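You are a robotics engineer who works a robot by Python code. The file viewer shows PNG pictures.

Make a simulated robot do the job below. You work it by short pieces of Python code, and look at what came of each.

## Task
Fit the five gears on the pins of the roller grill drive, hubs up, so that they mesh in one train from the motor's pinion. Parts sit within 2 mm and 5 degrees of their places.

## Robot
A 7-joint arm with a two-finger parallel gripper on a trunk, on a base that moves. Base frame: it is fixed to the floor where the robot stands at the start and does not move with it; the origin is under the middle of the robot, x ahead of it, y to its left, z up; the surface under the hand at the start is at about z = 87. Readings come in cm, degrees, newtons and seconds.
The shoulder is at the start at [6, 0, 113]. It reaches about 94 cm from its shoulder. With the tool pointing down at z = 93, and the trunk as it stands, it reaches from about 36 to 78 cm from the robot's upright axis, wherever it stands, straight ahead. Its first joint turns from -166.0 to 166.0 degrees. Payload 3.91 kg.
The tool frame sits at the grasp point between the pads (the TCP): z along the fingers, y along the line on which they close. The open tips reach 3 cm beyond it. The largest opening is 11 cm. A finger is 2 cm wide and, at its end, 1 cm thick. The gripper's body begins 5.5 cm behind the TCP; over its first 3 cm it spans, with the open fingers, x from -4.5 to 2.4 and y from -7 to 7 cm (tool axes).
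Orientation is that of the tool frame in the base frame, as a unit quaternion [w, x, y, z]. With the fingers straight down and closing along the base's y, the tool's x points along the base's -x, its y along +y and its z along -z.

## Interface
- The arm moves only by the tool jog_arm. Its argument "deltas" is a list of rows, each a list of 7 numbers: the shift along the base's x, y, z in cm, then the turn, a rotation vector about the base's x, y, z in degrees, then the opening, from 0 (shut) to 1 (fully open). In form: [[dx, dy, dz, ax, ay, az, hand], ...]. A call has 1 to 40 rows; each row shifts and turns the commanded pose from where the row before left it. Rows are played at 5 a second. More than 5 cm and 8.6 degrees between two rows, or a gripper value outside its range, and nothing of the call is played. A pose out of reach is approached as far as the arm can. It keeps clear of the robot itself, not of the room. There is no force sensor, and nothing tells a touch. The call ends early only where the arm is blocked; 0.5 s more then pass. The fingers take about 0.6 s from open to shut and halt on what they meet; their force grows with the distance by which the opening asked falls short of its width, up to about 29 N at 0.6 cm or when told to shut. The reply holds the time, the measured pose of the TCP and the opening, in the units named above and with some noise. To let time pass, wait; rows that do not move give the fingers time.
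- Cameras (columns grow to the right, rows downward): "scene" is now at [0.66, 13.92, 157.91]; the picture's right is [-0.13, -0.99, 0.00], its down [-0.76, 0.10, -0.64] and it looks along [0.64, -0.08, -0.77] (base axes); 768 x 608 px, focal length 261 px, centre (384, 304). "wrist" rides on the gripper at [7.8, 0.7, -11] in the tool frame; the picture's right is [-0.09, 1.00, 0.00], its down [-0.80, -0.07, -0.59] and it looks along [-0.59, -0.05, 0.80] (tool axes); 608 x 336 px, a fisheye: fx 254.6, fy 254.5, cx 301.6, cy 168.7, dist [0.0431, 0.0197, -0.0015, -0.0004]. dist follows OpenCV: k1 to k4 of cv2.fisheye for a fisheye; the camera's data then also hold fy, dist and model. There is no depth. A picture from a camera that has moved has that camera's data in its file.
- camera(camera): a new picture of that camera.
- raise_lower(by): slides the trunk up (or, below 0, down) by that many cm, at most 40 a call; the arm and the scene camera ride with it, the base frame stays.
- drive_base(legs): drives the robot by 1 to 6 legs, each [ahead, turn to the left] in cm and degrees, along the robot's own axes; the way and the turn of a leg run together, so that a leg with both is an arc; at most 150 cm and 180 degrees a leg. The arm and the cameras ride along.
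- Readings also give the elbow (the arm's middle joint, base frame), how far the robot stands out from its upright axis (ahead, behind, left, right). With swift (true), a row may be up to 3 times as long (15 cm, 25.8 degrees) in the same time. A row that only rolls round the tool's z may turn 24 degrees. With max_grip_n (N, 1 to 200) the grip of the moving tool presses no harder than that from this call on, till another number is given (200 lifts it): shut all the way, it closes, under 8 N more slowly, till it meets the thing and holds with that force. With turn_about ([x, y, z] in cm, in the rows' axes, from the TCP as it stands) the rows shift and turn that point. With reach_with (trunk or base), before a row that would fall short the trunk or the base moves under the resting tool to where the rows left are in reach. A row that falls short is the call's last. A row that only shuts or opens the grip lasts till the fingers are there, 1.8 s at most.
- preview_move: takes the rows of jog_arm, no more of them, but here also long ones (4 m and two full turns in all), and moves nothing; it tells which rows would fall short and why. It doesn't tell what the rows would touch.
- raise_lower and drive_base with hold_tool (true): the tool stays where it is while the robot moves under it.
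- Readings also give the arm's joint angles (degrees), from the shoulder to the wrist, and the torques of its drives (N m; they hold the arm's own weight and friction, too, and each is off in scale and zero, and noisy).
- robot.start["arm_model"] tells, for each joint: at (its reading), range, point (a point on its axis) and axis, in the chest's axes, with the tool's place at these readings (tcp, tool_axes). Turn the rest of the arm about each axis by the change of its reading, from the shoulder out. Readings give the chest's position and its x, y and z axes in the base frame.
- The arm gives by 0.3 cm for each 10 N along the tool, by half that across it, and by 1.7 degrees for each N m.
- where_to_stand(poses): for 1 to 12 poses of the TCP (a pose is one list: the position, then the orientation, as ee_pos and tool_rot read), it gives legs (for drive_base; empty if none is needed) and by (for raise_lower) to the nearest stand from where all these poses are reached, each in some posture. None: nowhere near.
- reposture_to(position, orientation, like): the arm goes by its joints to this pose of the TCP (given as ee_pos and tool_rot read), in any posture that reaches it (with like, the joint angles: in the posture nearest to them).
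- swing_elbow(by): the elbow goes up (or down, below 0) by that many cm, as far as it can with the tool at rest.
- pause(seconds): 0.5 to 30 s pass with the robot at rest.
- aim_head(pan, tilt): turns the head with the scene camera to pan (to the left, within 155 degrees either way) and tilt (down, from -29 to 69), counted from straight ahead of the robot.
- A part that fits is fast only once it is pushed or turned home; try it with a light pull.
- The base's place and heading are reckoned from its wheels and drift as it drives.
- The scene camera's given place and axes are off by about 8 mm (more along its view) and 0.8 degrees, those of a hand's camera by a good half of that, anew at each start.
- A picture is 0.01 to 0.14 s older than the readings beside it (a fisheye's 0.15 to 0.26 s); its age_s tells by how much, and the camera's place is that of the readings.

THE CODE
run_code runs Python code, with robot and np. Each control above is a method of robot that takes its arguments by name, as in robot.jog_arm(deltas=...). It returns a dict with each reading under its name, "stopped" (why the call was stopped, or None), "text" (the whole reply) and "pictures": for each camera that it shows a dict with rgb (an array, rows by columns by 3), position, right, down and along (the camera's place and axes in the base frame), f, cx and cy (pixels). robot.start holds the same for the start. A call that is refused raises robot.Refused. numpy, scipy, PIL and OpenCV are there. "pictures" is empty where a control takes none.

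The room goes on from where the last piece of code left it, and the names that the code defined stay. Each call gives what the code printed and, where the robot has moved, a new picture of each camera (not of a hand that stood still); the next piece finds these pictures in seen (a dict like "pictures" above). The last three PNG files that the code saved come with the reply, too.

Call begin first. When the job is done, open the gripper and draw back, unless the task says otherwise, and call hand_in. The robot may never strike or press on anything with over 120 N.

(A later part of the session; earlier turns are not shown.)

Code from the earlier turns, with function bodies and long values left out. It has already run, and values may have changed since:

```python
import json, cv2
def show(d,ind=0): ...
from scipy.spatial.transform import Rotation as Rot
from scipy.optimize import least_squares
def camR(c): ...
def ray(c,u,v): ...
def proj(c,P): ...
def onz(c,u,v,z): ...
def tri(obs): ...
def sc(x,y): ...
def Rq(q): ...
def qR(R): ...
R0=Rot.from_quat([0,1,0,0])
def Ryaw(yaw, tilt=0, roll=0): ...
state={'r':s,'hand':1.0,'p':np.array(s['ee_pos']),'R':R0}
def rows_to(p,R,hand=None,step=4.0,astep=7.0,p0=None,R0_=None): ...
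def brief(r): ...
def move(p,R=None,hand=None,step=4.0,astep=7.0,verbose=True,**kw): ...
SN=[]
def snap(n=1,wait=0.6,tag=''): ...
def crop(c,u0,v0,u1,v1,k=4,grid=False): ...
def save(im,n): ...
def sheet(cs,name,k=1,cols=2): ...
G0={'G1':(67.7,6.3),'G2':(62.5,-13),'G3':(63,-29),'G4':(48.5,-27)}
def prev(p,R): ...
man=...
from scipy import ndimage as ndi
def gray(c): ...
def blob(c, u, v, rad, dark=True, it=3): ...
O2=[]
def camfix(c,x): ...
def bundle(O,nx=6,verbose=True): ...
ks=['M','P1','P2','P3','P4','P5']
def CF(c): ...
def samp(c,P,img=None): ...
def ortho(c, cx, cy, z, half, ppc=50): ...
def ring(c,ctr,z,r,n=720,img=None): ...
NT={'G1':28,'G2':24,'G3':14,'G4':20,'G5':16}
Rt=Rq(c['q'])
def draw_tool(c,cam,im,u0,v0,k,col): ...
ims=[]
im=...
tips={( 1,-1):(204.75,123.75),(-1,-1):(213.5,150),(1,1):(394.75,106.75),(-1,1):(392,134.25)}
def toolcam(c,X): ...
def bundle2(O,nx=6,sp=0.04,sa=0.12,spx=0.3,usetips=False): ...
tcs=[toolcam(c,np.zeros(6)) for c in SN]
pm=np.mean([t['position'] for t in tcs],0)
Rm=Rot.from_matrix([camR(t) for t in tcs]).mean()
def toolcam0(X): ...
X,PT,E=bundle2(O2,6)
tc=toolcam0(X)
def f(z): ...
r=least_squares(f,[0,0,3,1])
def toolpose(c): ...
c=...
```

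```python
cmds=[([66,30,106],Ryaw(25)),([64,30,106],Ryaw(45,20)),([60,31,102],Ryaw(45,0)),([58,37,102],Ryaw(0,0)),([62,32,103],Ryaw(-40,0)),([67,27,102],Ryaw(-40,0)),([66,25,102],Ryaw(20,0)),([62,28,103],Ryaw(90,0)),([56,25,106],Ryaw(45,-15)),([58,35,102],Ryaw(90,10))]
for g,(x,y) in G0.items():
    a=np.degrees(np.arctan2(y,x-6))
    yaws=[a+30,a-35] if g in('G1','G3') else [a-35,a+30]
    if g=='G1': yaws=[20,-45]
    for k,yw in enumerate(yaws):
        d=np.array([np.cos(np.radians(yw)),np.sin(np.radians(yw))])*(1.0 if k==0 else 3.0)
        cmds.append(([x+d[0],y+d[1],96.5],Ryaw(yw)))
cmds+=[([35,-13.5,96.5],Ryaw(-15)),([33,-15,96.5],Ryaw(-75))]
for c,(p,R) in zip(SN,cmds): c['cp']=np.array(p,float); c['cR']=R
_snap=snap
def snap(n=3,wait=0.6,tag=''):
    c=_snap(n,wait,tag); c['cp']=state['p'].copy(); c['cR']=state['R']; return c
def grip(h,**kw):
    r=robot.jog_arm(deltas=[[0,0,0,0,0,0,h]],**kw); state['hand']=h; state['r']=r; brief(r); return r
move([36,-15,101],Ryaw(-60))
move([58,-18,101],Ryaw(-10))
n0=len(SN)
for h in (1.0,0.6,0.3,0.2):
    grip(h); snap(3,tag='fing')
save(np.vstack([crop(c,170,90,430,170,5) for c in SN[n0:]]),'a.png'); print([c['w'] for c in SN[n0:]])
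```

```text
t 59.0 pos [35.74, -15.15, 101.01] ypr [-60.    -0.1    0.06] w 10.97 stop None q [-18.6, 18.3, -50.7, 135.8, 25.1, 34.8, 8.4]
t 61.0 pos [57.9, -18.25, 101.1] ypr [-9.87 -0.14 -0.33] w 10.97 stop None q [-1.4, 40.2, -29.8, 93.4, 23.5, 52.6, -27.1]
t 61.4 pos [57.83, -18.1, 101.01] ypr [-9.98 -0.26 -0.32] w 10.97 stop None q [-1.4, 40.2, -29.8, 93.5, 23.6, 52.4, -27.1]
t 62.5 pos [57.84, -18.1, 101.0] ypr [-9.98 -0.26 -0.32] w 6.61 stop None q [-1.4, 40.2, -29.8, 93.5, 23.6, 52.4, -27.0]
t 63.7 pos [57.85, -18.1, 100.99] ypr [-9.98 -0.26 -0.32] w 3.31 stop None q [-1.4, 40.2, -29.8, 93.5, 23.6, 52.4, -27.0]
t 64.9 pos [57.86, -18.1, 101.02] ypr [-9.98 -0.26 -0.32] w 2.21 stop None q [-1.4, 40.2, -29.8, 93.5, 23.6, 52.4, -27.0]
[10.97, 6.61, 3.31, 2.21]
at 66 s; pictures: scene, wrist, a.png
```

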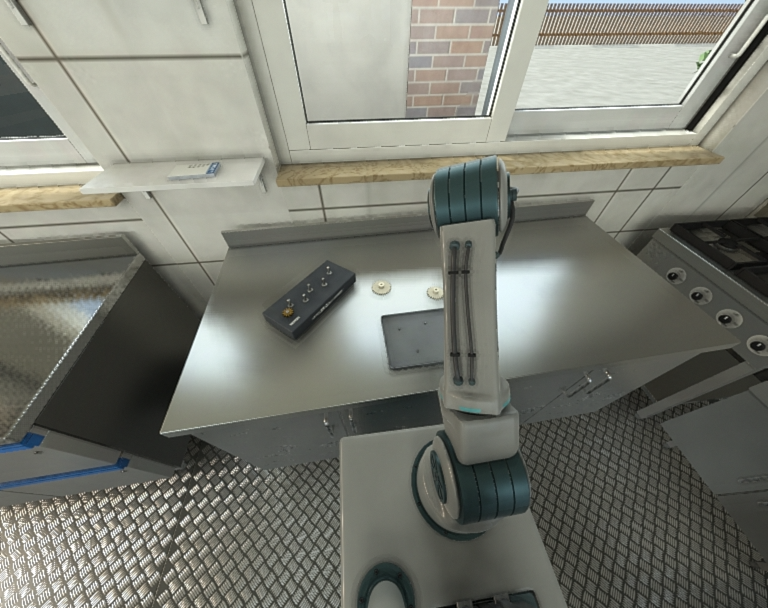

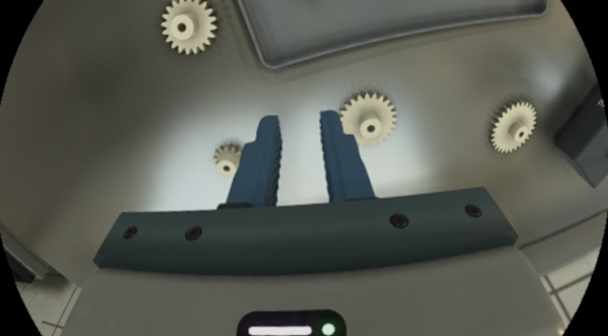

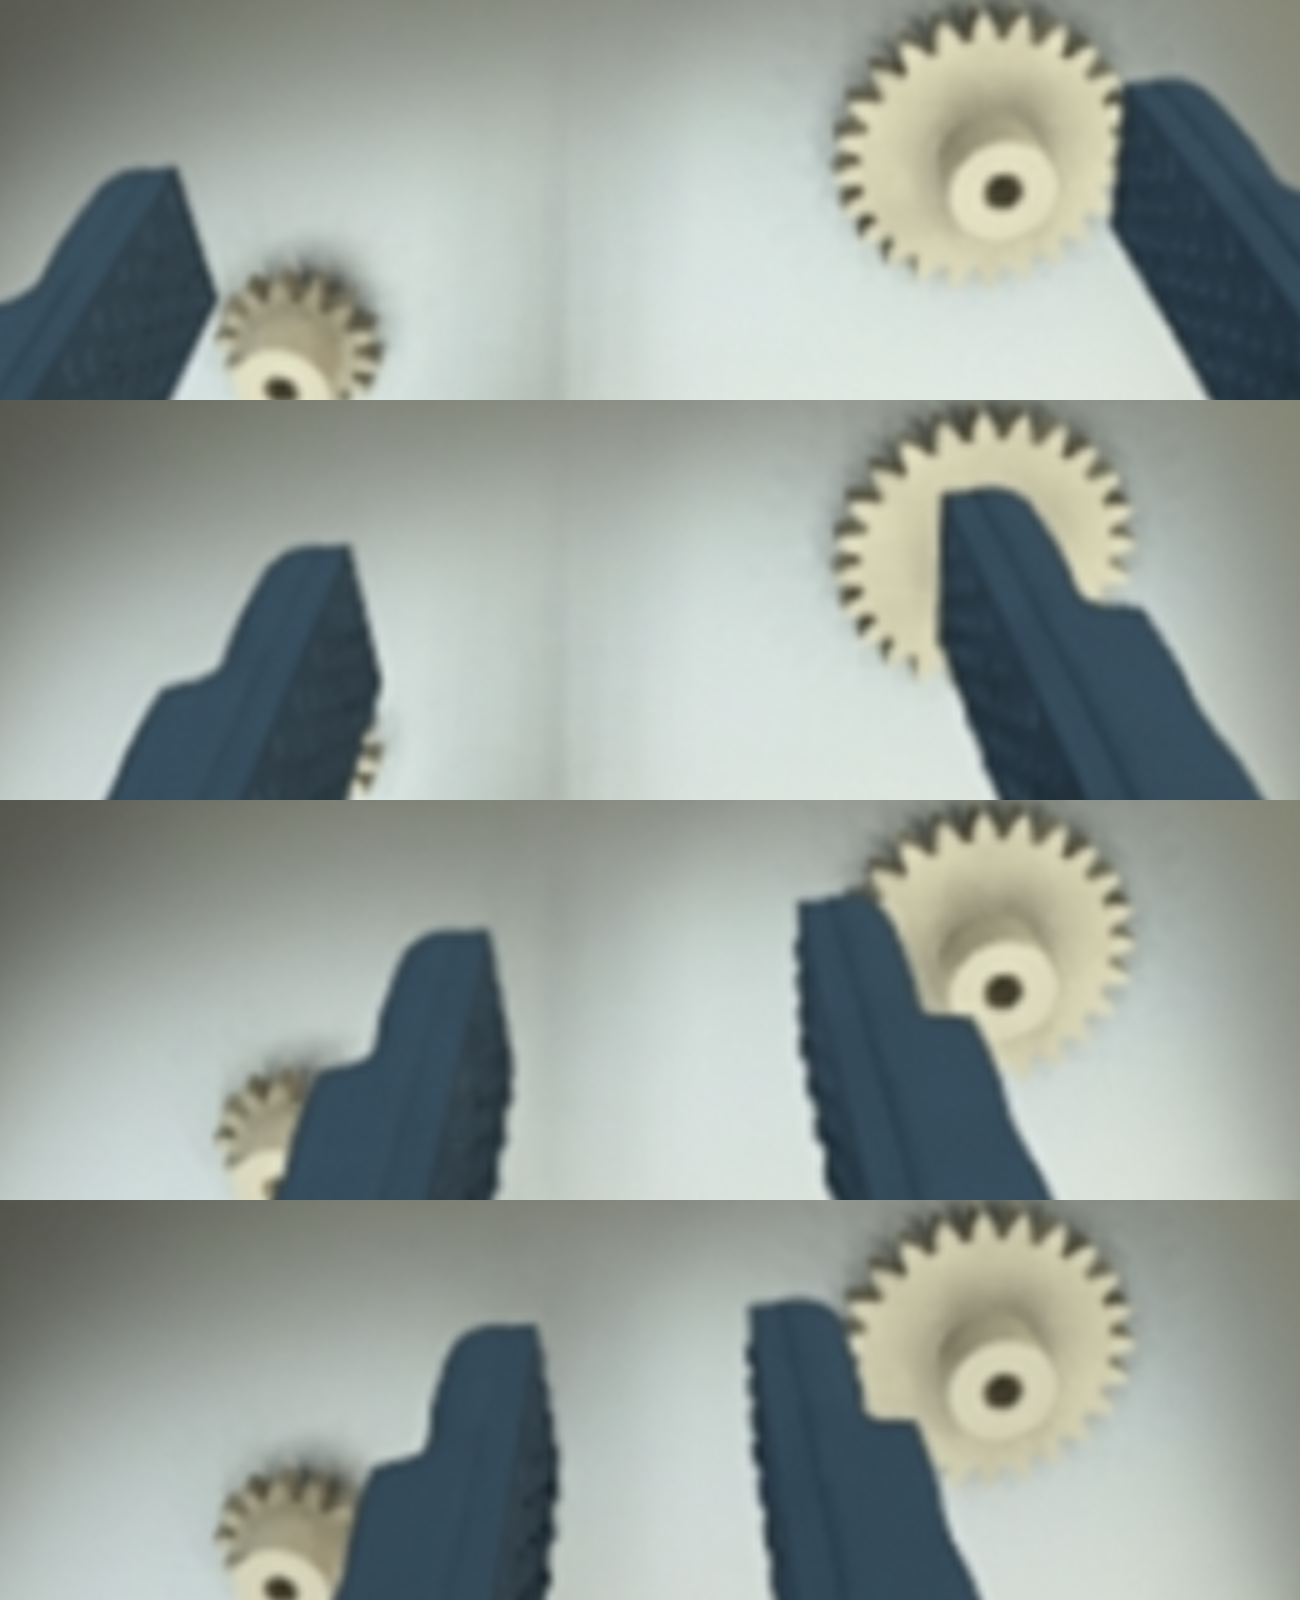

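```python
tp=[(10.97,1,-1,176,166),(10.97,-1,-1,217,298),(10.97,1,1,1126,85),(10.97,-1,1,1111,225),
(6.61,1,-1,349,144),(6.61,-1,-1,382,283),(6.61,1,1,942,93),(6.61,-1,1,938,240),
(3.31,1,-1,488,130),(3.31,1,1,797,102),(2.21,1,-1,536,125),(2.21,1,1,748,106)]
tc=toolcam0(X)
def f(z): return np.concatenate([proj(tc,[z[0]+sx*z[3],z[1]+sy*(w/2+z[4]),z[2]])-[170+u/5,90+v/5] for w,sx,sy,u,v in tp])
r=least_squares(f,[0,0,3,1,0]); print(r.x,r.fun)
def mkcam(c,p,R,x):
    e={k:c[k] for k in ('f','fy','cx','cy','dist','model','img')}
    e['position']=np.array(p)+R.apply(pm); e['right'],e['down'],e['along']=(R*Rm).as_matrix().T
    return camfix(e,x)
def src(c,w,wr):
    ps=[c['cp']+[-.18,-.04,.08],c['ee'],toolpose(c)[0]]; Rs=Rot.concatenate([c['cR'],Rq(c['q']),toolpose(c)[1]])
    return np.average(ps,0,weights=w),Rs.mean(weights=wr)
def b3(O,w,wr,nx=6):
    kk=sorted({o[1] for o in O}); ps={i:src(SN[i],w,wr) for i in {o[0] for o in O}}
    def f(z):
        x=z[:nx];P=z[nx:].reshape(-1,3); cs={i:mkcam(SN[i],*ps[i],x) for i in ps}
        return np.concatenate([proj(cs[i],P[kk.index(k)])-[u,v] for i,k,u,v in O])
    r=least_squares(f,np.r_[X[:6],np.zeros(nx-6),np.ravel([PT[k] for k in kk])])
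    print(w,wr,np.round(r.x[:nx],3).tolist(),'rms',np.sqrt(np.mean(r.fun**2)).round(3),r.x[nx:nx+3],r.x[-3:])
for w,wr in [((1,0,0),(1,0,0)),((0,1,0),(0,1,0)),((0,0,1),(0,0,1)),((0,1,1),(0,1,1)),((1,1,1),(0,1,1)),((1,1,1),(0,0,1)),((1,0,0),(0,0,1))]: b3(O2,w,wr)
b3(O2,(0,0,1),(0,0,1),7)
```

```text
[ 0.08 -0.    2.54  0.95  0.09] [-0.14  0.07  0.08  0.24 -0.1  -0.15 -0.07  0.29 -0.07  0.14 -0.04 -0.02  0.    0.03  0.02 -0.5   0.11 -0.12  0.04  0.1   0.08 -0.08  0.08  0.03]
(1, 0, 0) (1, 0, 0) [-0.002, 0.016, 1.422, -0.643, 0.184, 0.596] rms 0.461 [69.29  6.86 88.98] [74.63 25.66 94.61]
(0, 1, 0) (0, 1, 0) [-0.02, 0.314, 1.289, -0.322, 0.215, 0.615] rms 0.644 [69.35  6.79 89.11] [74.55 25.65 94.98]
(0, 0, 1) (0, 0, 1) [0.042, 0.186, 0.946, -1.013, 0.179, 0.376] rms 0.59 [69.25  6.9  89.55] [74.42 25.72 95.34]
(0, 1, 1) (0, 1, 1) [0.011, 0.248, 1.119, -0.669, 0.196, 0.496] rms 0.487 [69.3   6.85 89.33] [74.48 25.69 95.16]
(1, 1, 1) (0, 1, 1) [0.016, 0.205, 1.171, -0.652, 0.178, 0.494] rms 0.419 [69.3   6.85 89.27] [74.55 25.68 95.01]
(1, 1, 1) (0, 0, 1) [0.025, 0.164, 1.22, -0.664, 0.162, 0.484] rms 0.436 [69.29  6.85 89.23] [74.54 25.68 94.95]
(1, 0, 0) (0, 0, 1) [0.036, 0.079, 1.322, -0.627, 0.127, 0.48] rms 0.493 [69.28  6.86 89.12] [74.68 25.66 94.65]
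(0, 0, 1) (0, 0, 1) [0.036, 0.202, 0.867, -0.984, 0.199, 0.378, 0.003] rms 0.589 [69.27  6.9  89.53] [74.42 25.72 95.35]
at 66 s; pictures: none, as the robot has not moved
```

```python
OFF=np.array([-.18,-.04,.08])
print(np.mean([(c['ee']+toolpose(c)[0])/2-c['cp'] for c in SN],0))
for c in SN: c['cp']=c['cp']+OFF
state['p']=state['p']+OFF
def prior(c,w=(1.3,1,1),wr=(0.7,1,1)):
    p2,R2=toolpose(c)
    return np.average([c['cp'],c['ee'],p2],0,weights=w),Rot.concatenate([c['cR'],Rq(c['q']),R2]).mean(weights=wr)
def pert(p,R,e): return p+e[:3],Rot.from_rotvec(e[3:],degrees=True)*R
def bundle4(O,sp=0.04,sa=0.06,spx=0.2):
    nx=6;kk=sorted({o[1] for o in O}); vs=sorted({o[0] for o in O}); nk=3*len(kk)
    byv={i:([kk.index(o[1]) for o in O if o[0]==i],np.array([o[2:] for o in O if o[0]==i])) for i in vs}; pr={i:prior(SN[i]) for i in vs}
    def f(z):
        x=z[:nx];P=z[nx:nx+nk].reshape(-1,3);E=z[nx+nk:].reshape(-1,6);out=[]
        for j,i in enumerate(vs):
            out.append(((proj(mkcam(SN[i],*pert(*pr[i],E[j]),x),P[byv[i][0]])-byv[i][1])/spx).ravel())
        out.append((E/[sp,sp,sp,sa,sa,sa]).ravel())
        tc=toolcam0(x); out.append(np.concatenate([proj(tc,[sx*.96,sy*(w/2+.09),2.96])-[170+u/5,90+v/5] for w,sx,sy,u,v in tp])/1.5)
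        return np.concatenate(out)
    r=least_squares(f,np.r_[X[:6],np.ravel([PT[k] for k in kk]),np.zeros(6*len(vs))])
    sd=np.sqrt(np.diag(np.linalg.inv(r.jac.T@r.jac)))
    print('x',np.round(r.x[:nx],3).tolist(),'sd',sd[:nx],'rms px',np.sqrt(np.mean(r.fun[:2*len(O)]**2))*spx,'cost',r.cost,'tips',r.fun[-24:]*1.5)
    P={k:r.x[nx+3*j:nx+3*j+3] for j,k in enumerate(kk)}
    for j,k in enumerate(kk): print(k,P[k],sd[nx+3*j:nx+3*j+3])
    E=r.x[nx+nk:].reshape(-1,6); print('E sd',E.std(0))
    for j,i in enumerate(vs): SN[i]['pose']=pert(*pr[i],E[j])
    return r.x[:nx],P
X,PT=bundle4(O2)
print([round(np.linalg.norm((PT[a]-PT[b])[:2]),3) for a,b in zip(ks,ks[1:])],toolcam0(X)['position'])
def CF(c): return mkcam(c,*(c['pose'] if 'pose' in c else prior(c)),X)
def feat(c): # yellowness + brightness
    im=c['img']; return im[...,0]*1.0-im[...,2]*0.75
def gearfit(cam,ctr,z,N,arc=None,img=None):
    img=feat(cam) if img is None else img
    t=np.arange(1440)*2*np.pi/1440; F=0
    for dr in (-.1,0,.1):
        t,y=ring(cam,ctr,z,N*.125+dr,1440,img); y=y-ndi.uniform_filter1d(y,int(round(1440/N)),mode='wrap'); F=F+y*np.exp(-1j*N*t)
    w=np.ones(1440) if arc is None else (np.abs((np.degrees(t)-arc[0]+180)%360-180)<arc[1])*1.
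    m=(F*w).sum()/w.sum()/3
    return (-np.degrees(np.angle(m))/N)%(360/N),abs(m)
for i in (0,3,6,7,9):
    c=CF(SN[i]); zs=np.arange(92.3,93.8,.05); a=[gearfit(c,PT['M'],z,12)[1] for z in zs]; z=zs[np.argmax(a)]; print(i,'pinion z',round(z,2),gearfit(c,PT['M'],z,12))
for i,(g,u,v) in man.items():
    c=CF(SN[i]); zs=np.arange(87,88.5,.025); a=[gearfit(c,PT[g],z,NT[g])[1] for z in zs]; z=zs[np.argmax(a)]; print(i,g,round(z,2),round(PT[g][2]-z,2),gearfit(c,PT[g],z,NT[g]))
```

```text
[-0.16 -0.09  0.06]
x [-0.013, 0.203, 1.28, -0.436, 0.274, 0.481] sd [0.02 0.03 0.05 0.07 0.05 0.03] rms px 0.14550785393119772 cost 60.02256752804293 tips [ 0.52  0.05  0.82  0.45 -0.28 -0.36 -0.23  0.32  0.49  0.08  0.58  0.16 -0.02 -0.13  0.04 -0.43  0.56 -0.2   0.15 -0.03  0.5  -0.17  0.23 -0.09]
G1 [69.31  6.85 89.16] [0.02 0.03 0.06]
G2 [ 64.26 -12.63  89.15] [0.02 0.03 0.06]
G3 [ 65.02 -28.65  89.11] [0.03 0.03 0.08]
G4 [ 49.9  -26.53  89.06] [0.03 0.03 0.08]
G5 [ 33.75 -12.58  89.06] [0.06 0.05 0.24]
M [56.7  38.37 93.45] [0.02 0.03 0.06]
P1 [60.21 38.06 94.78] [0.02 0.03 0.06]
P2 [61.92 33.34 94.73] [0.02 0.02 0.06]
P3 [66.55 32.07 94.76] [0.02 0.02 0.06]
P4 [68.76 27.26 94.78] [0.02 0.02 0.06]
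P5 [74.59 25.69 94.81] [0.04 0.02 0.07]
E sd [0.03 0.03 0.03 0.02 0.02 0.03]
[np.float64(3.527), np.float64(5.018), np.float64(4.795), np.float64(5.29), np.float64(6.04)] [  6.91   0.6  -10.24]
0 pinion z 93.0 (np.float64(19.642132205265355), np.float64(14.006518231533574))
3 pinion z 93.05 (np.float64(19.801062271512812), np.float64(15.533137806029957))
6 pinion z 93.05 (np.float64(19.83810431254748), np.float64(17.57195281437317))
7 pinion z 93.0 (np.float64(19.755069118998257), np.float64(10.862958825472436))
9 pinion z 93.0 (np.float64(19.664149711693256), np.float64(13.847520864310063))
10 G1 87.7 1.46 (np.float64(3.7705056303106836), np.float64(10.16942725952221))
11 G1 87.68 1.48 (np.float64(3.779943986917245), np.float64(12.103259194741424))
12 G2 87.68 1.47 (np.float64(8.45711705397099), np.float64(11.053302482840536))
13 G2 87.68 1.47 (np.float64(8.609143693473676), np.float64(11.800220162095115))
14 G3 87.63 1.48 (np.float64(12.71260376401288), np.float64(6.357952723265159))
15 G3 87.65 1.46 (np.float64(12.345252289695088), np.float64(11.405339153437843))
16 G4 87.6 1.46 (np.float64(10.059034640668141), np.float64(13.635795065488905))
17 G4 87.58 1.48 (np.float64(10.121803961413145), np.float64(12.804202974773329))
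18 G5 87.6 1.46 (np.float64(13.968309206937745), np.float64(11.84779639780545))
19 G5 87.6 1.46 (np.float64(14.013507009804268), np.float64(12.146817536759114))
at 66 s; pictures: none, as the robot has not moved
```

```python
ZH=89.1
def hole(c,P,z=None,cam=None):
    cam=CF(c) if cam is None else cam
    u,v=proj(cam,P); rad=255*0.41/np.linalg.norm(P-cam['position'])
    b=blob(c,u,v,rad,it=5); return onz(cam,b[0],b[1],P[2] if z is None else z),b
def intool(c,P):
    p,R=c['pose'] if 'pose' in c else prior(c); return R.inv().apply(np.array(P)-p)
grip(0.42)
g='G5'; P=PT[g].copy(); P[2]=ZH
move([P[0]+2.5,P[1],98],Ryaw(0))
move([P[0]+2.5,P[1],94],Ryaw(0)); c=snap(tag='pick'); h1,b=hole(c,P); print(h1,b,intool(c,h1))
move([h1[0],h1[1],93.0],Ryaw(0)); c=snap(tag='pick'); h2,b=hole(c,h1); print(h2,b,intool(c,h2))
save(np.vstack([crop(c,170,20,430,200,4) for c in SN[-2:]]),'a.png')
```

```text
t 66.1 pos [57.86, -18.09, 101.0] ypr [-9.98 -0.26 -0.32] w 4.61 stop None q [-1.4, 40.2, -29.8, 93.5, 23.6, 52.4, -27.0]
t 67.8 pos [36.42, -12.69, 97.95] ypr [ 0.11  0.11 -0.23] w 4.61 stop None q [-4.2, 18.4, -29.6, 138.1, 19.5, 27.0, -41.6]
t 68.5 pos [36.22, -12.81, 93.9] ypr [-0.    0.23 -0.23] w 4.61 stop None q [2.2, 24.6, -22.9, 138.7, 26.5, 20.5, -48.2]
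[ 33.74 -12.43  89.1 ] (np.float64(300.2821149923071), np.float64(77.28724267621284), np.float64(6.643051177197826)) [2.45 0.24 4.91]
t 69.8 pos [33.82, -12.53, 92.98] ypr [ 0.11  0.23 -0.23] w 4.61 stop None q [6.2, 24.1, -19.8, 142.9, 28.5, 16.2, -51.9]
[ 33.74 -12.47  89.1 ] (np.float64(301.0793871602365), np.float64(120.65504299098599), np.float64(6.2188946904840385)) [-0.01  0.05  3.92]
at 70 s; pictures: scene, wrist, a.png
```

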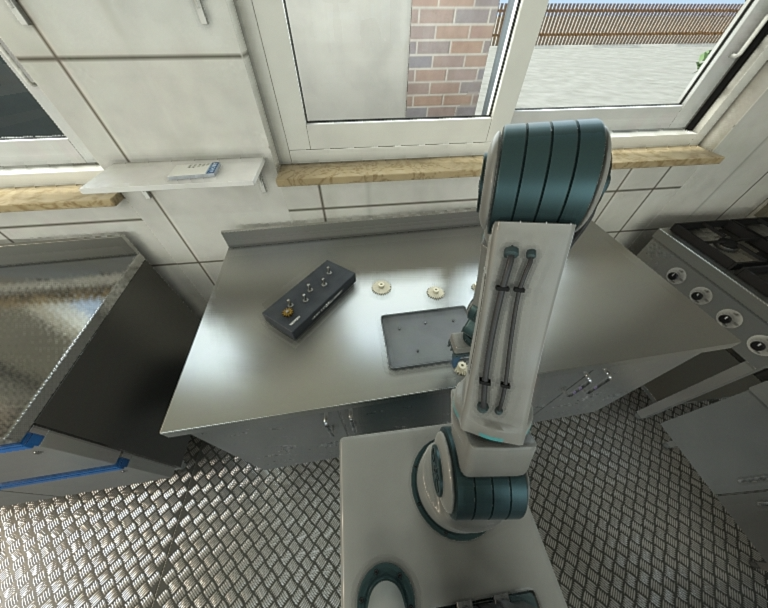

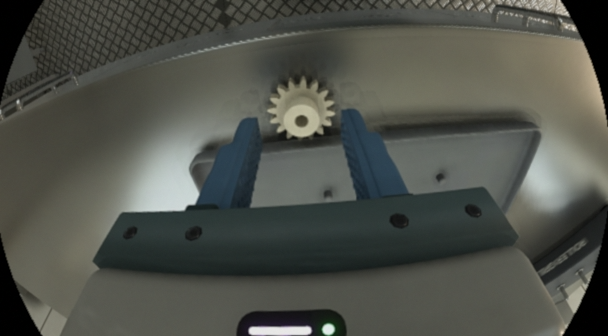

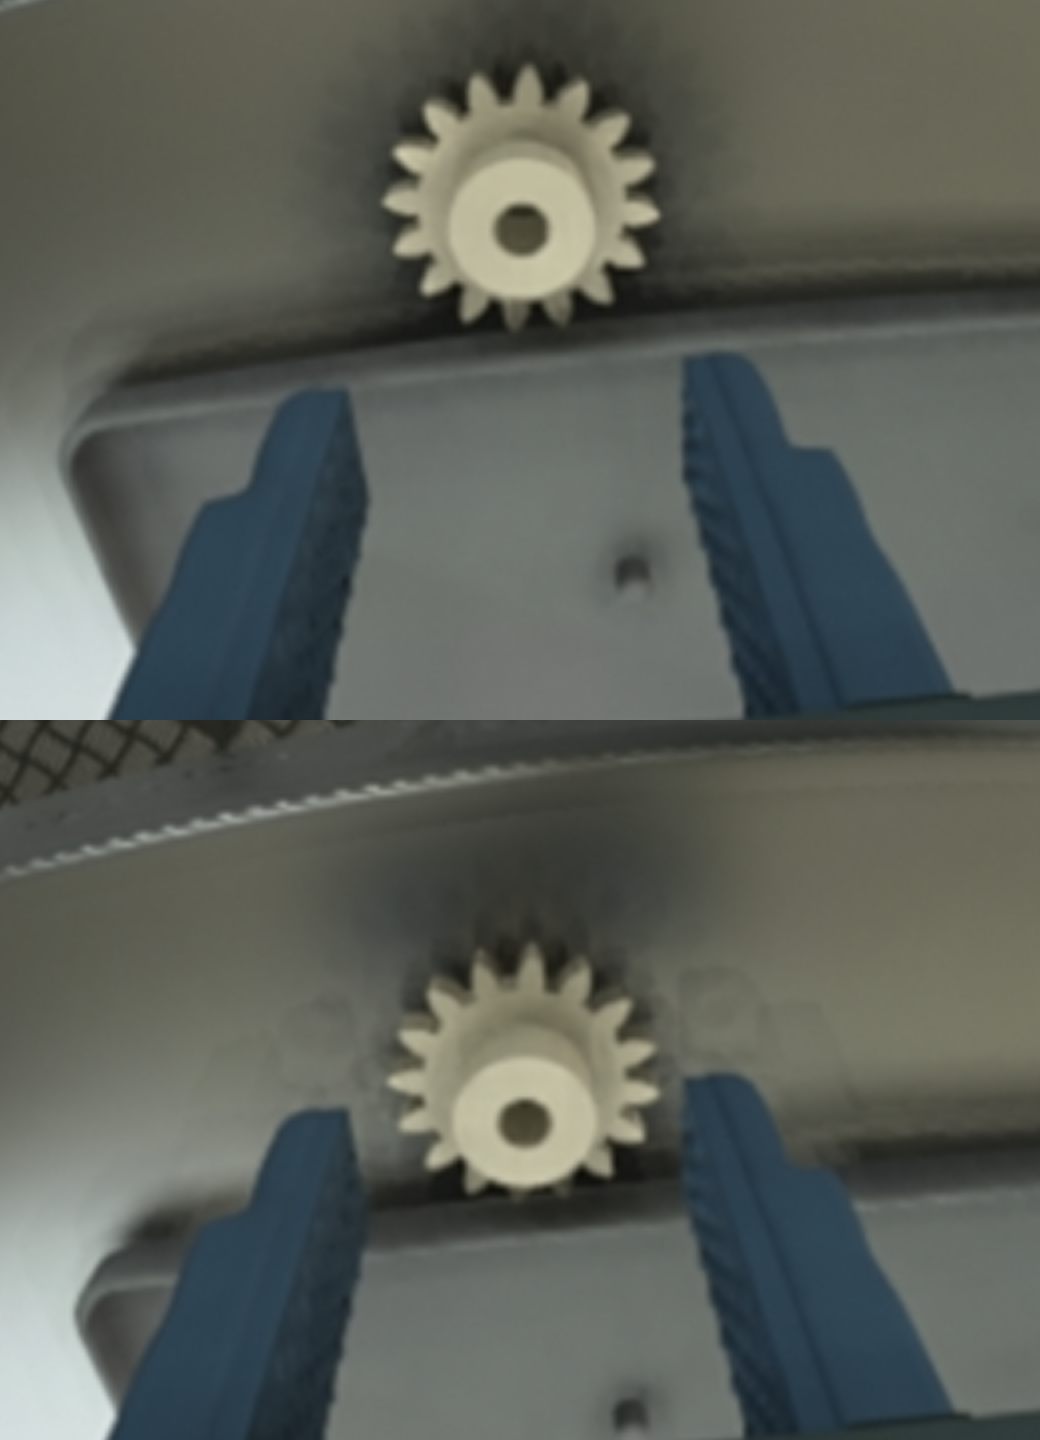

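```python
def gearpose(c,P,N,arc=None):
    # hub-top centre by ray + depth from the tooth ring's best match
    cam=CF(c); h,b=hole(c,P); p,R=c['pose'] if 'pose' in c else prior(c)
    zs=h[2]+np.arange(-.6,.61,.03); a=[]
    for z in zs:
        q=onz(cam,b[0],b[1],z); a.append(gearfit(cam,q,z-1.47,N,arc)[1])
    return h,zs[np.argmax(a)],gearfit(cam,h,h[2]-1.47,N,arc)
tgt=[33.74,-12.47,90.9]; print(prev(tgt,Ryaw(0)))
move(tgt,Ryaw(0),step=1.0); c=snap(tag='pre'); h3,b=hole(c,h2); print(h3,b,intool(c,h3),gearfit(CF(c),h3,ZH-1.47,16,(180,70)))
grip(0.0,max_grip_n=20); c=snap(wait=1.0,tag='grip'); h4,b=hole(c,h3); print(c['w'],h4,b,intool(c,h4),gearfit(CF(c),h4,ZH-1.47,16,(180,70)))
save(np.vstack([crop(c,220,70,380,190,6) for c in SN[-2:]]),'a.png')
```

```text
every row is in reach
t 71.4 pos [33.77, -12.58, 90.97] ypr [-0.    0.23 -0.23] w 4.61 stop None q [11.0, 27.6, -14.5, 142.9, 31.6, 12.2, -54.8]
[ 33.81 -12.52  89.1 ] (np.float64(301.02146083103065), np.float64(138.32544849094938), np.float64(6.907323299400215)) [-0.06  0.03  1.82] (np.float64(13.797995184289285), np.float64(7.016632172912823))
t 73.1 pos [33.79, -12.57, 90.95] ypr [-0.    0.23 -0.23] w 2.07 stop None q [11.0, 27.6, -14.5, 142.8, 31.6, 12.1, -54.8]
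2.07 [ 33.81 -12.57  89.1 ] (np.float64(299.8998983263802), np.float64(138.32292230184817), np.float64(6.955160728455763)) [-0.04 -0.03  1.81] (np.float64(12.88904822786841), np.float64(5.142062021867061))
at 74 s; pictures: scene, wrist, a.png
```

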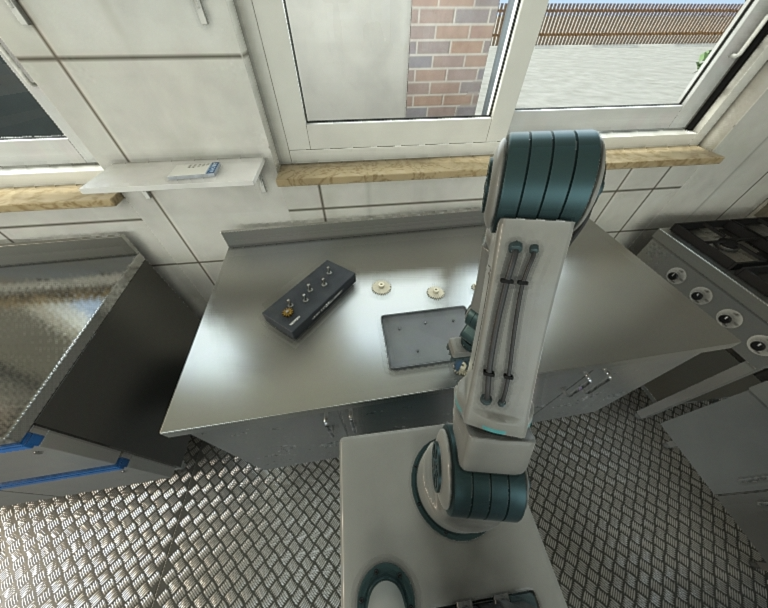

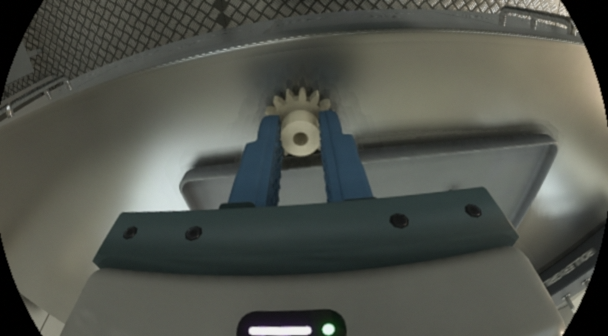

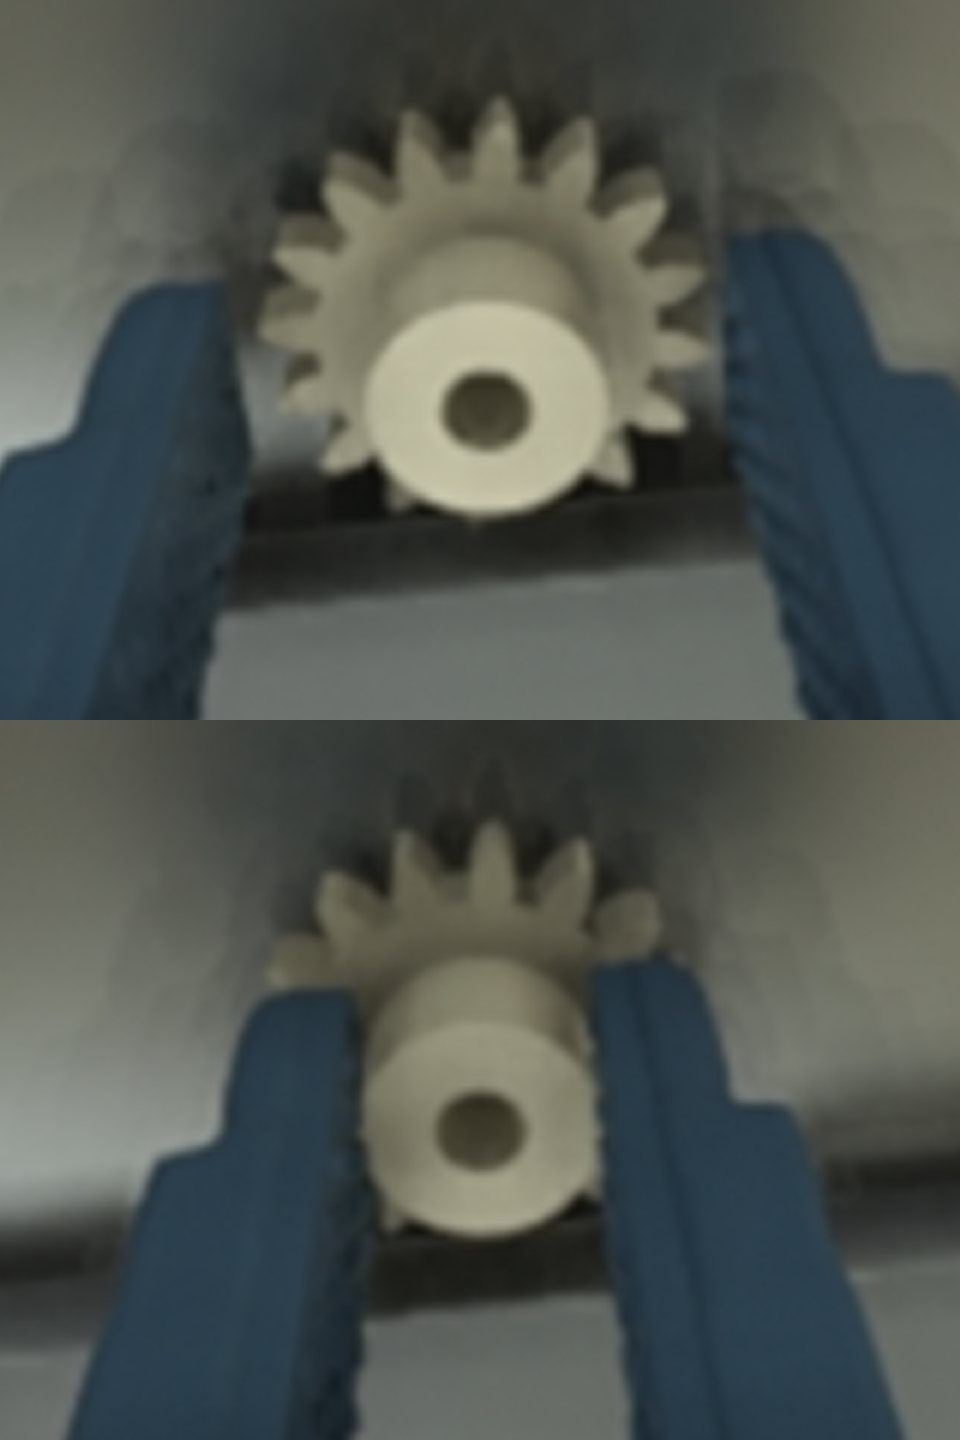

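```python
NP={'M':12,'P1':16,'P2':24,'P3':14,'P4':28,'P5':20}
def meshphase(a,b,phiA):
    d=PT[b]-PT[a]; th=np.degrees(np.arctan2(d[1],d[0]))
    return (th+180-(180-NP[a]*(th-phiA))/NP[b])%(360/NP[b])
def nearest(x,per,to): return x+per*np.round((to-x)/per)
held=dict(g='G5',N=16,t=np.array([-.04,-.03,1.81]),phi=13.8)
yaw=nearest(meshphase('M','P1',19.75)-held['phi'],22.5,20); print(yaw)
move([34.5,-12.5,94],step=1.5); move([42,-10,103])
c=snap(tag='carry'); p,R=prior(c); h,b=hole(c,p+R.apply(held['t'])); print(c['w'],b,intool(c,h))
move([55,20,104],Ryaw(yaw))
d=np.array([np.cos(np.radians(yaw)),np.sin(np.radians(yaw)),0])
move(np.r_[PT['P1'][:2],102]+4.5*d,Ryaw(yaw)); c1=snap(tag='look')
move(np.r_[PT['P1'][:2],100.3],Ryaw(yaw),step=2); c2=snap(tag='hover')
def overlay(c,u0=100,v0=0,u1=500,v1=215,k=3.5):
    im=crop(c,u0,v0,u1,v1,k); cam=CF(c)
    for kk in ks:
        u,v=(proj(cam,PT[kk])-[u0,v0])*k; cv2.circle(im,(int(round(u)),int(round(v))),2,(255,0,0),-1)
    return im
save(np.vstack([overlay(c1),overlay(c2)]),'a.png')
```

```text
18.78362206509605
t 75.2 pos [34.52, -12.65, 94.08] ypr [-0.    0.23 -0.23] w 2.07 stop None q [2.8, 23.1, -23.2, 141.6, 27.2, 19.0, -50.1]
t 76.3 pos [41.98, -10.19, 103.15] ypr [-0.    0.23 -0.23] w 2.07 stop None q [-14.0, 16.4, -33.2, 128.1, 13.7, 39.0, -28.8]
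2.07 (np.float64(299.85673881172414), np.float64(138.45090286727154), np.float64(6.923944369778835)) [-0.05 -0.03  1.81]
t 79.1 pos [54.89, 19.87, 104.04] ypr [18.64  0.11  0.02] w 2.07 stop None q [-37.0, 33.0, -20.5, 96.9, 14.1, 52.8, -7.8]
t 80.7 pos [64.42, 39.31, 101.96] ypr [18.53  0.04 -0.23] w 2.07 stop None q [-40.0, 63.6, -18.3, 40.7, 16.5, 77.4, 9.4]
t 82.3 pos [60.21, 37.68, 100.25] ypr [18.64 -0.08 -0.24] w 2.07 stop None q [-44.0, 54.7, -18.2, 62.0, 16.0, 65.5, 7.8]
at 83 s; pictures: scene, wrist, a.png
```

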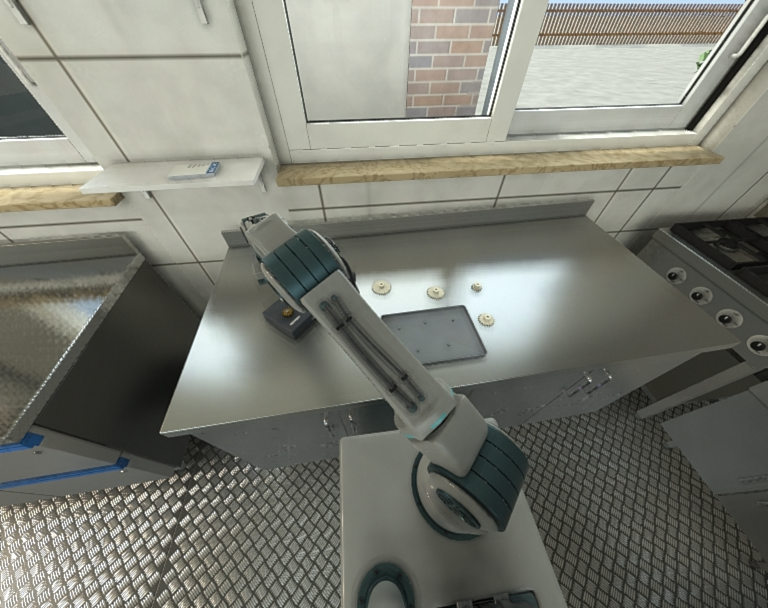

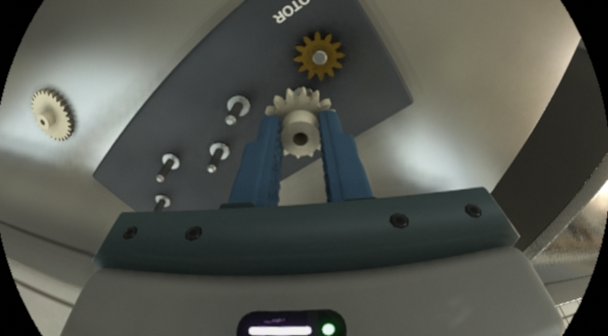

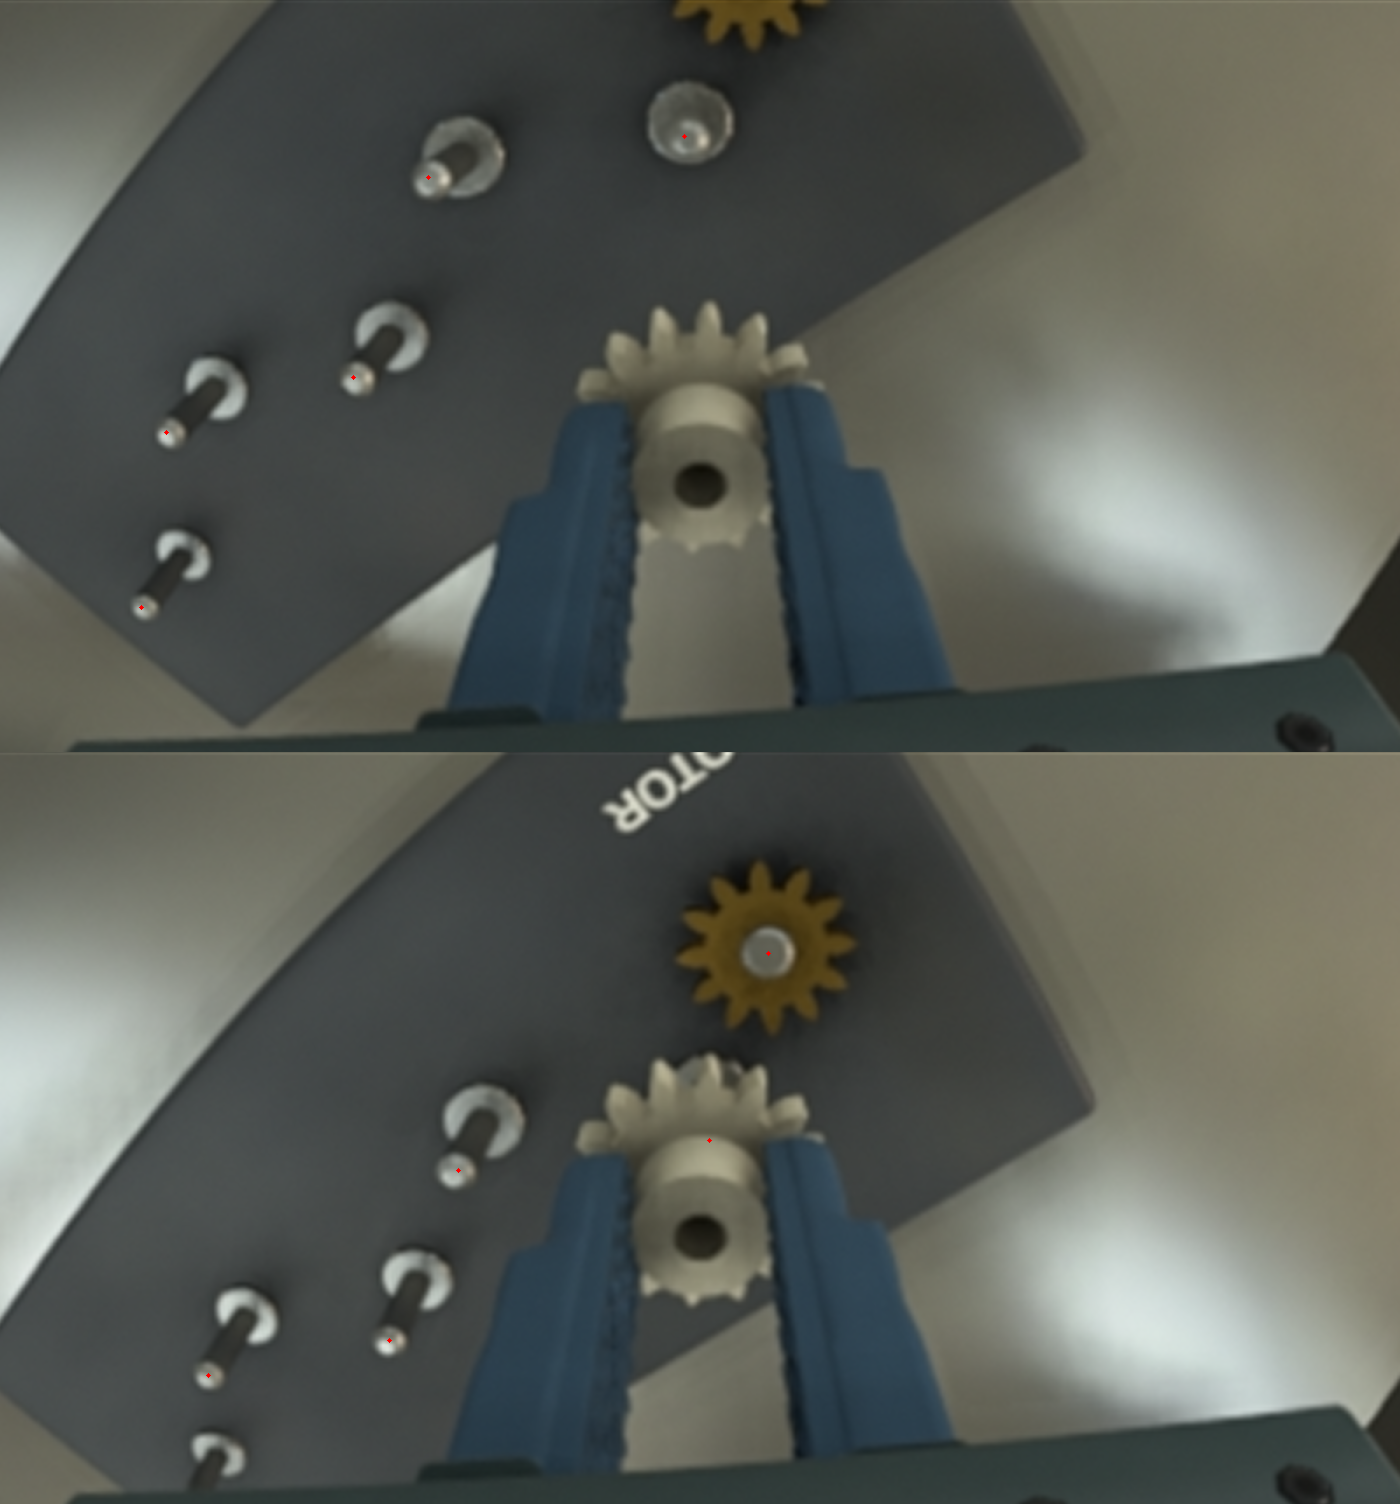

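```python
def detect(c,keys):
    cam=CF(c); out=[]
    for k in keys:
        u,v=proj(cam,PT[k]); rad=255/np.linalg.norm(PT[k]-cam['position'])*{'G':0.41,'P':0.38,'M':0.5}[k[0]]
        b=blob(c,u,v,rad,dark=k[0]=='G',it=4)
        if b is None or np.hypot(b[0]-u,b[1]-v)>4 or not .75<b[2]/rad<1.25: print('bad',k,u,v,b,rad); continue
        out.append([c['id'],k,b[0],b[1]])
    return out
def pnp(c,O,sp=0.08,sa=0.07,spx=0.2):
    pr=prior(c); P=np.array([PT[o[1]] for o in O]); uv=np.array([o[2:] for o in O])
    def f(e): return np.r_[((proj(mkcam(c,*pert(*pr,e),X),P)-uv)/spx).ravel(),e/[sp,sp,sp,sa,sa,sa]]
    r=least_squares(f,np.zeros(6)); c['pose']=pert(*pr,r.x)
    print('pnp',c['id'],'d',r.x,'res',r.fun[:-6]*spx,'pose',c['pose'][0],(c['pose'][1]*R0.inv()).as_euler('ZYX',degrees=True),'cmd',c['cp'],'ee',c['ee'])
def gearerr(c,pin):
    p,R=c['pose'] if 'pose' in c else prior(c)
    top=p+R.apply(held['t']); bot=p+R.apply(held['t']+[0,0,2.47]); yw=(R*R0.inv()).as_euler('ZYX',degrees=True)[0]
    print('bore bottom',bot,'err xy',bot[:2]-PT[pin][:2],'top err',top[:2]-PT[pin][:2],'phase',(held['phi']+yw)%(360/held['N']))
    return bot[:2]-PT[pin][:2]
o1=detect(c1,['P2','P3','P4','P5']); pnp(c1,o1)
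o2=detect(c2,['M','P2','P3','P4']); pnp(c2,o2); e=gearerr(c2,'P1')
O2+=o1+o2
print(gearfit(CF(c2),PT['M'],93.03,12),meshphase('M','P1',19.75))
p,R=c2['pose']; h,b=hole(c2,p+R.apply(held['t'])); print(b,intool(c2,h))
```

```text
pnp 29 d [-0.04 -0.11 -0.   -0.01  0.    0.05] res [-0.16 -0.01  0.02 -0.05  0.03 -0.15  0.11  0.2 ] pose [ 64.44  39.29 101.97] [18.66 -0.08 -0.15] cmd [ 64.48  39.51 102.  ] ee [ 64.46  39.3  101.94]
pnp 30 d [ 0.01  0.01 -0.06 -0.03 -0.03 -0.07] res [-0.2   0.09  0.6   0.   -0.17 -0.18 -0.35  0.1 ] pose [ 60.2   37.91 100.24] [18.61 -0.06 -0.18] cmd [ 60.21  38.06 100.3 ] ee [ 60.21  37.68 100.28]
bore bottom [60.25 37.88 95.96] err xy [ 0.04 -0.17] top err [ 0.03 -0.17] phase 9.909779156266893
(np.float64(19.761362580072728), np.float64(13.687118415557617)) 10.083622065096051
(np.float64(299.83431907914917), np.float64(138.3155280076192), np.float64(6.916917252770943)) [-0.04 -0.03  1.81]
at 83 s; pictures: none, as the robot has not moved
```

```python
def adjust(pin,keys,z,e,dyaw=0):
    R=Rot.from_euler('z',dyaw,degrees=True)*state['R']
    move(np.r_[state['p'][:2]-e,z],R,step=0.5); c=snap(tag='hover',wait=0.8); o=detect(c,keys); pnp(c,o); return c,gearerr(c,pin)
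c,e=adjust('P1',['M','P2','P3','P4'],99.7,e,0.15)
save(overlay(c),'a.png'); print(c['T'])
```

```text
t 83.5 pos [60.23, 38.05, 99.62] ypr [18.64 -0.08 -0.24] w 2.07 stop None q [-44.0, 55.5, -18.1, 61.6, 16.1, 65.2, 7.9]
pnp 31 d [ 0.04 -0.03 -0.09 -0.   -0.02 -0.15] res [ 0.    0.41  0.31 -0.25 -0.12 -0.24 -0.35  0.08] pose [60.23 38.08 99.63] [18.6  -0.07 -0.12] cmd [60.18 38.23 99.7 ] ee [60.22 38.04 99.67]
bore bottom [60.28 38.06 95.35] err xy [0.07 0.  ] top err [0.06 0.01] phase 9.897625426510459
[0.17, -26.88, -2.32, -7.75, 0.12, 0.04, 0.16]
at 84 s; pictures: scene, wrist, a.png
```

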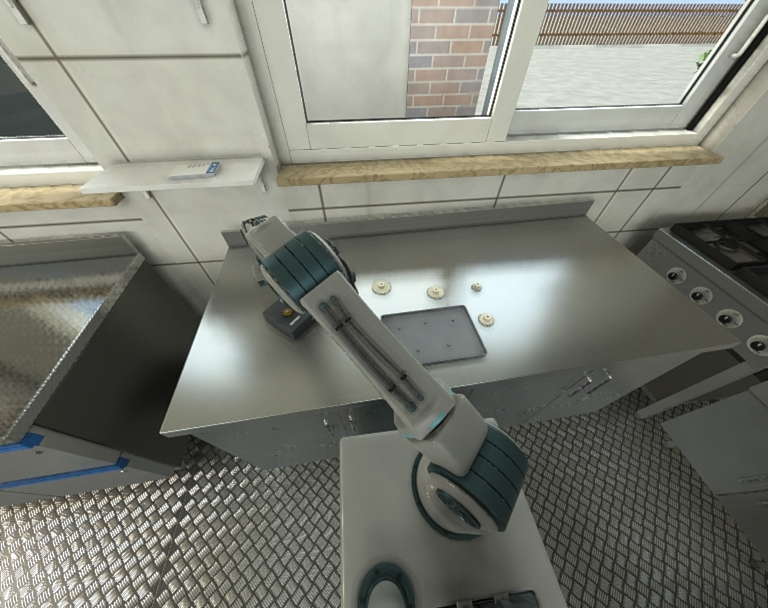

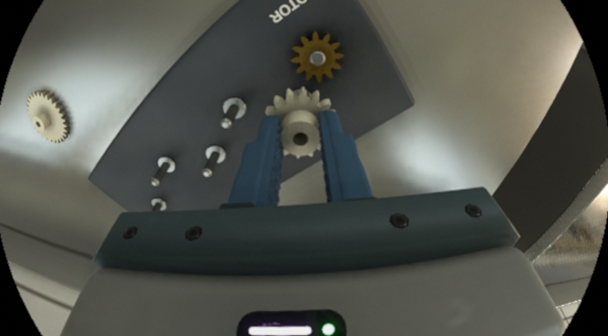

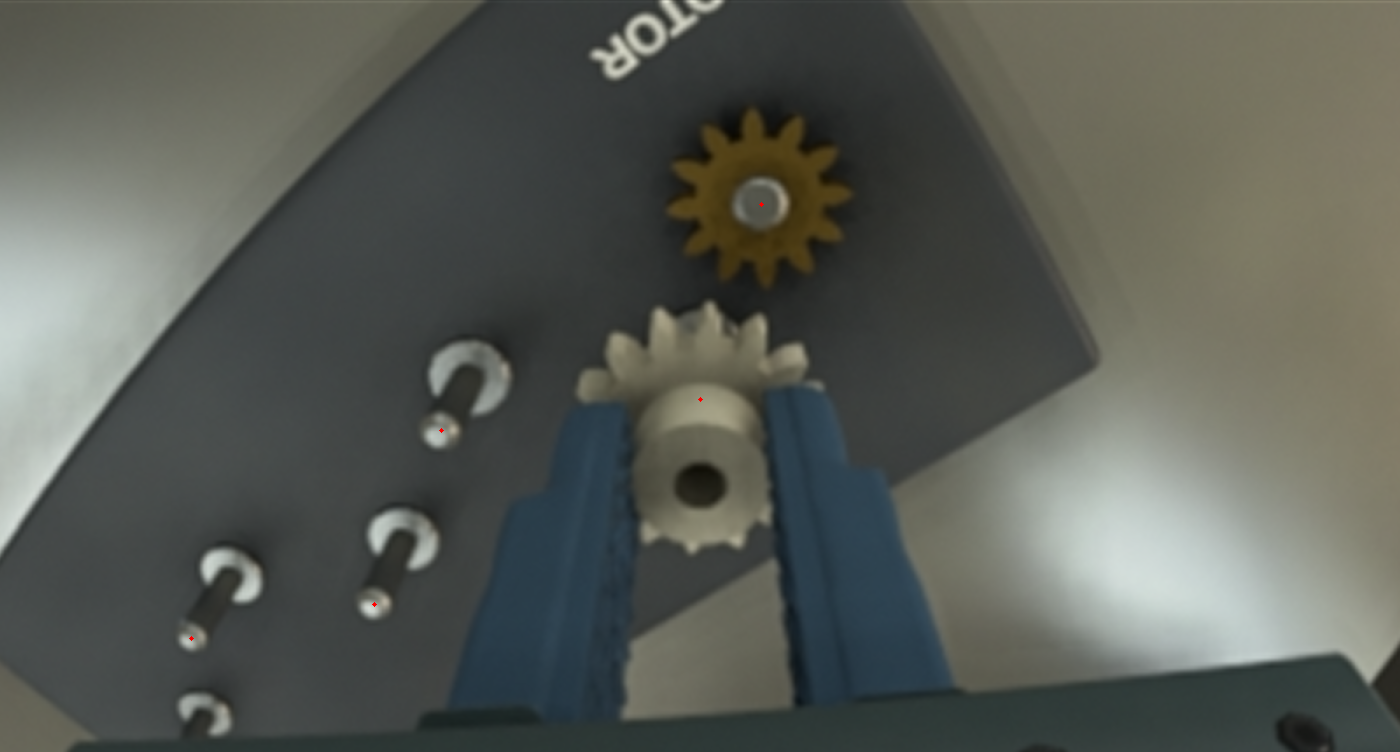

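```python
def step_down(pin,keys,zs,e0=(0,0),ref=None):
    e=np.array(e0,float); ims=[]
    for z in zs:
        move(np.r_[state['p'][:2]-e,z],step=0.3,verbose=False); c=snap(2,tag='ins',wait=0.5); e=np.zeros(2)
        if keys: pnp(c,detect(c,keys))
        p,R=c['pose'] if 'pose' in c else prior(c)
        h,b=hole(c,p+R.apply(held['t'])); gearerr(c,pin)
        print('  z cmd',z,'lag',round(p[2]-z,2),'hole px',np.round(b,2),'w',c['w'],'T',c['T'])
        ims.append(crop(c,220,20,380,180,3))
        if p[2]-z>0.25 or (ref is not None and np.hypot(b[0]-ref[0],b[1]-ref[1])>1.5): print('HALT'); break
    while len(ims)%3: ims.append(np.zeros_like(ims[0]))
    save(np.vstack([np.hstack(ims[i:i+3]) for i in range(0,len(ims),3)]),'a.png')
step_down('P1',['M','P2','P3','P4'],[99.3,98.9,98.4,97.7],e0=(0.06,0),ref=(299.85,138.35))
```

```text
pnp 32 d [ 0.04 -0.01 -0.05 -0.   -0.03 -0.11] res [ 0.    0.36  0.21 -0.37 -0.1  -0.07 -0.23  0.11] pose [60.16 38.13 99.19] [18.59 -0.09 -0.15] cmd [60.12 38.23 99.3 ] ee [60.15 38.07 99.23]
bore bottom [60.22 38.11 94.91] err xy [0.01 0.05] top err [0.   0.06] phase 9.892585502592098
  z cmd 99.3 lag -0.11 hole px [299.83 138.32   6.92] w 2.07 T [0.27, -26.62, -2.37, -7.96, 0.12, 0.04, 0.12]
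pnp 33 d [ 0.06  0.03 -0.17 -0.01 -0.04 -0.11] res [-0.13  0.36  0.5  -0.33 -0.21 -0.18 -0.29  0.17] pose [60.18 38.13 98.79] [18.58 -0.05 -0.15] cmd [60.12 38.23 98.9 ] ee [60.07 38.07 98.97]
bore bottom [60.24 38.1  94.51] err xy [0.02 0.04] top err [0.02 0.05] phase 9.878868364509756
  z cmd 98.9 lag -0.11 hole px [299.78 138.35   6.94] w 2.07 T [-0.02, -26.89, -2.42, -7.72, 0.11, 0.05, 0.19]
pnp 34 d [ 0.02 -0.09 -0.06 -0.02 -0.04 -0.11] res [-0.07  0.33  0.25 -0.39  0.02 -0.02 -0.35  0.11] pose [60.18 38.07 98.35] [18.6  -0.19 -0.22] cmd [60.12 38.23 98.4 ] ee [60.27 38.11 98.43]
bore bottom [60.25 38.05 94.07] err xy [ 0.03 -0.01] top err [ 0.02 -0.01] phase 9.902906292267737
  z cmd 98.4 lag -0.05 hole px [299.77 138.3    6.93] w 2.07 T [-1.13, -26.1, -1.53, -7.25, 0.35, 0.54, 0.16]
pnp 35 d [ 0.06 -0.05 -0.09 -0.02 -0.04 -0.1 ] res [-0.07  0.32  0.35 -0.36 -0.21 -0.14 -0.22  0.22] pose [60.2  38.08 97.66] [18.59 -0.23 -0.29] cmd [60.12 38.23 97.7 ] ee [60.16 38.05 97.82]
bore bottom [60.27 38.04 93.38] err xy [ 0.06 -0.01] top err [ 0.04 -0.  ] phase 9.889584516545185
  z cmd 97.7 lag -0.04 hole px [299.8  138.4    6.91] w 2.07 T [-1.46, -26.02, -1.17, -6.9, 0.64, 0.45, 0.16]
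at 89 s; pictures: scene, wrist, a.png
```

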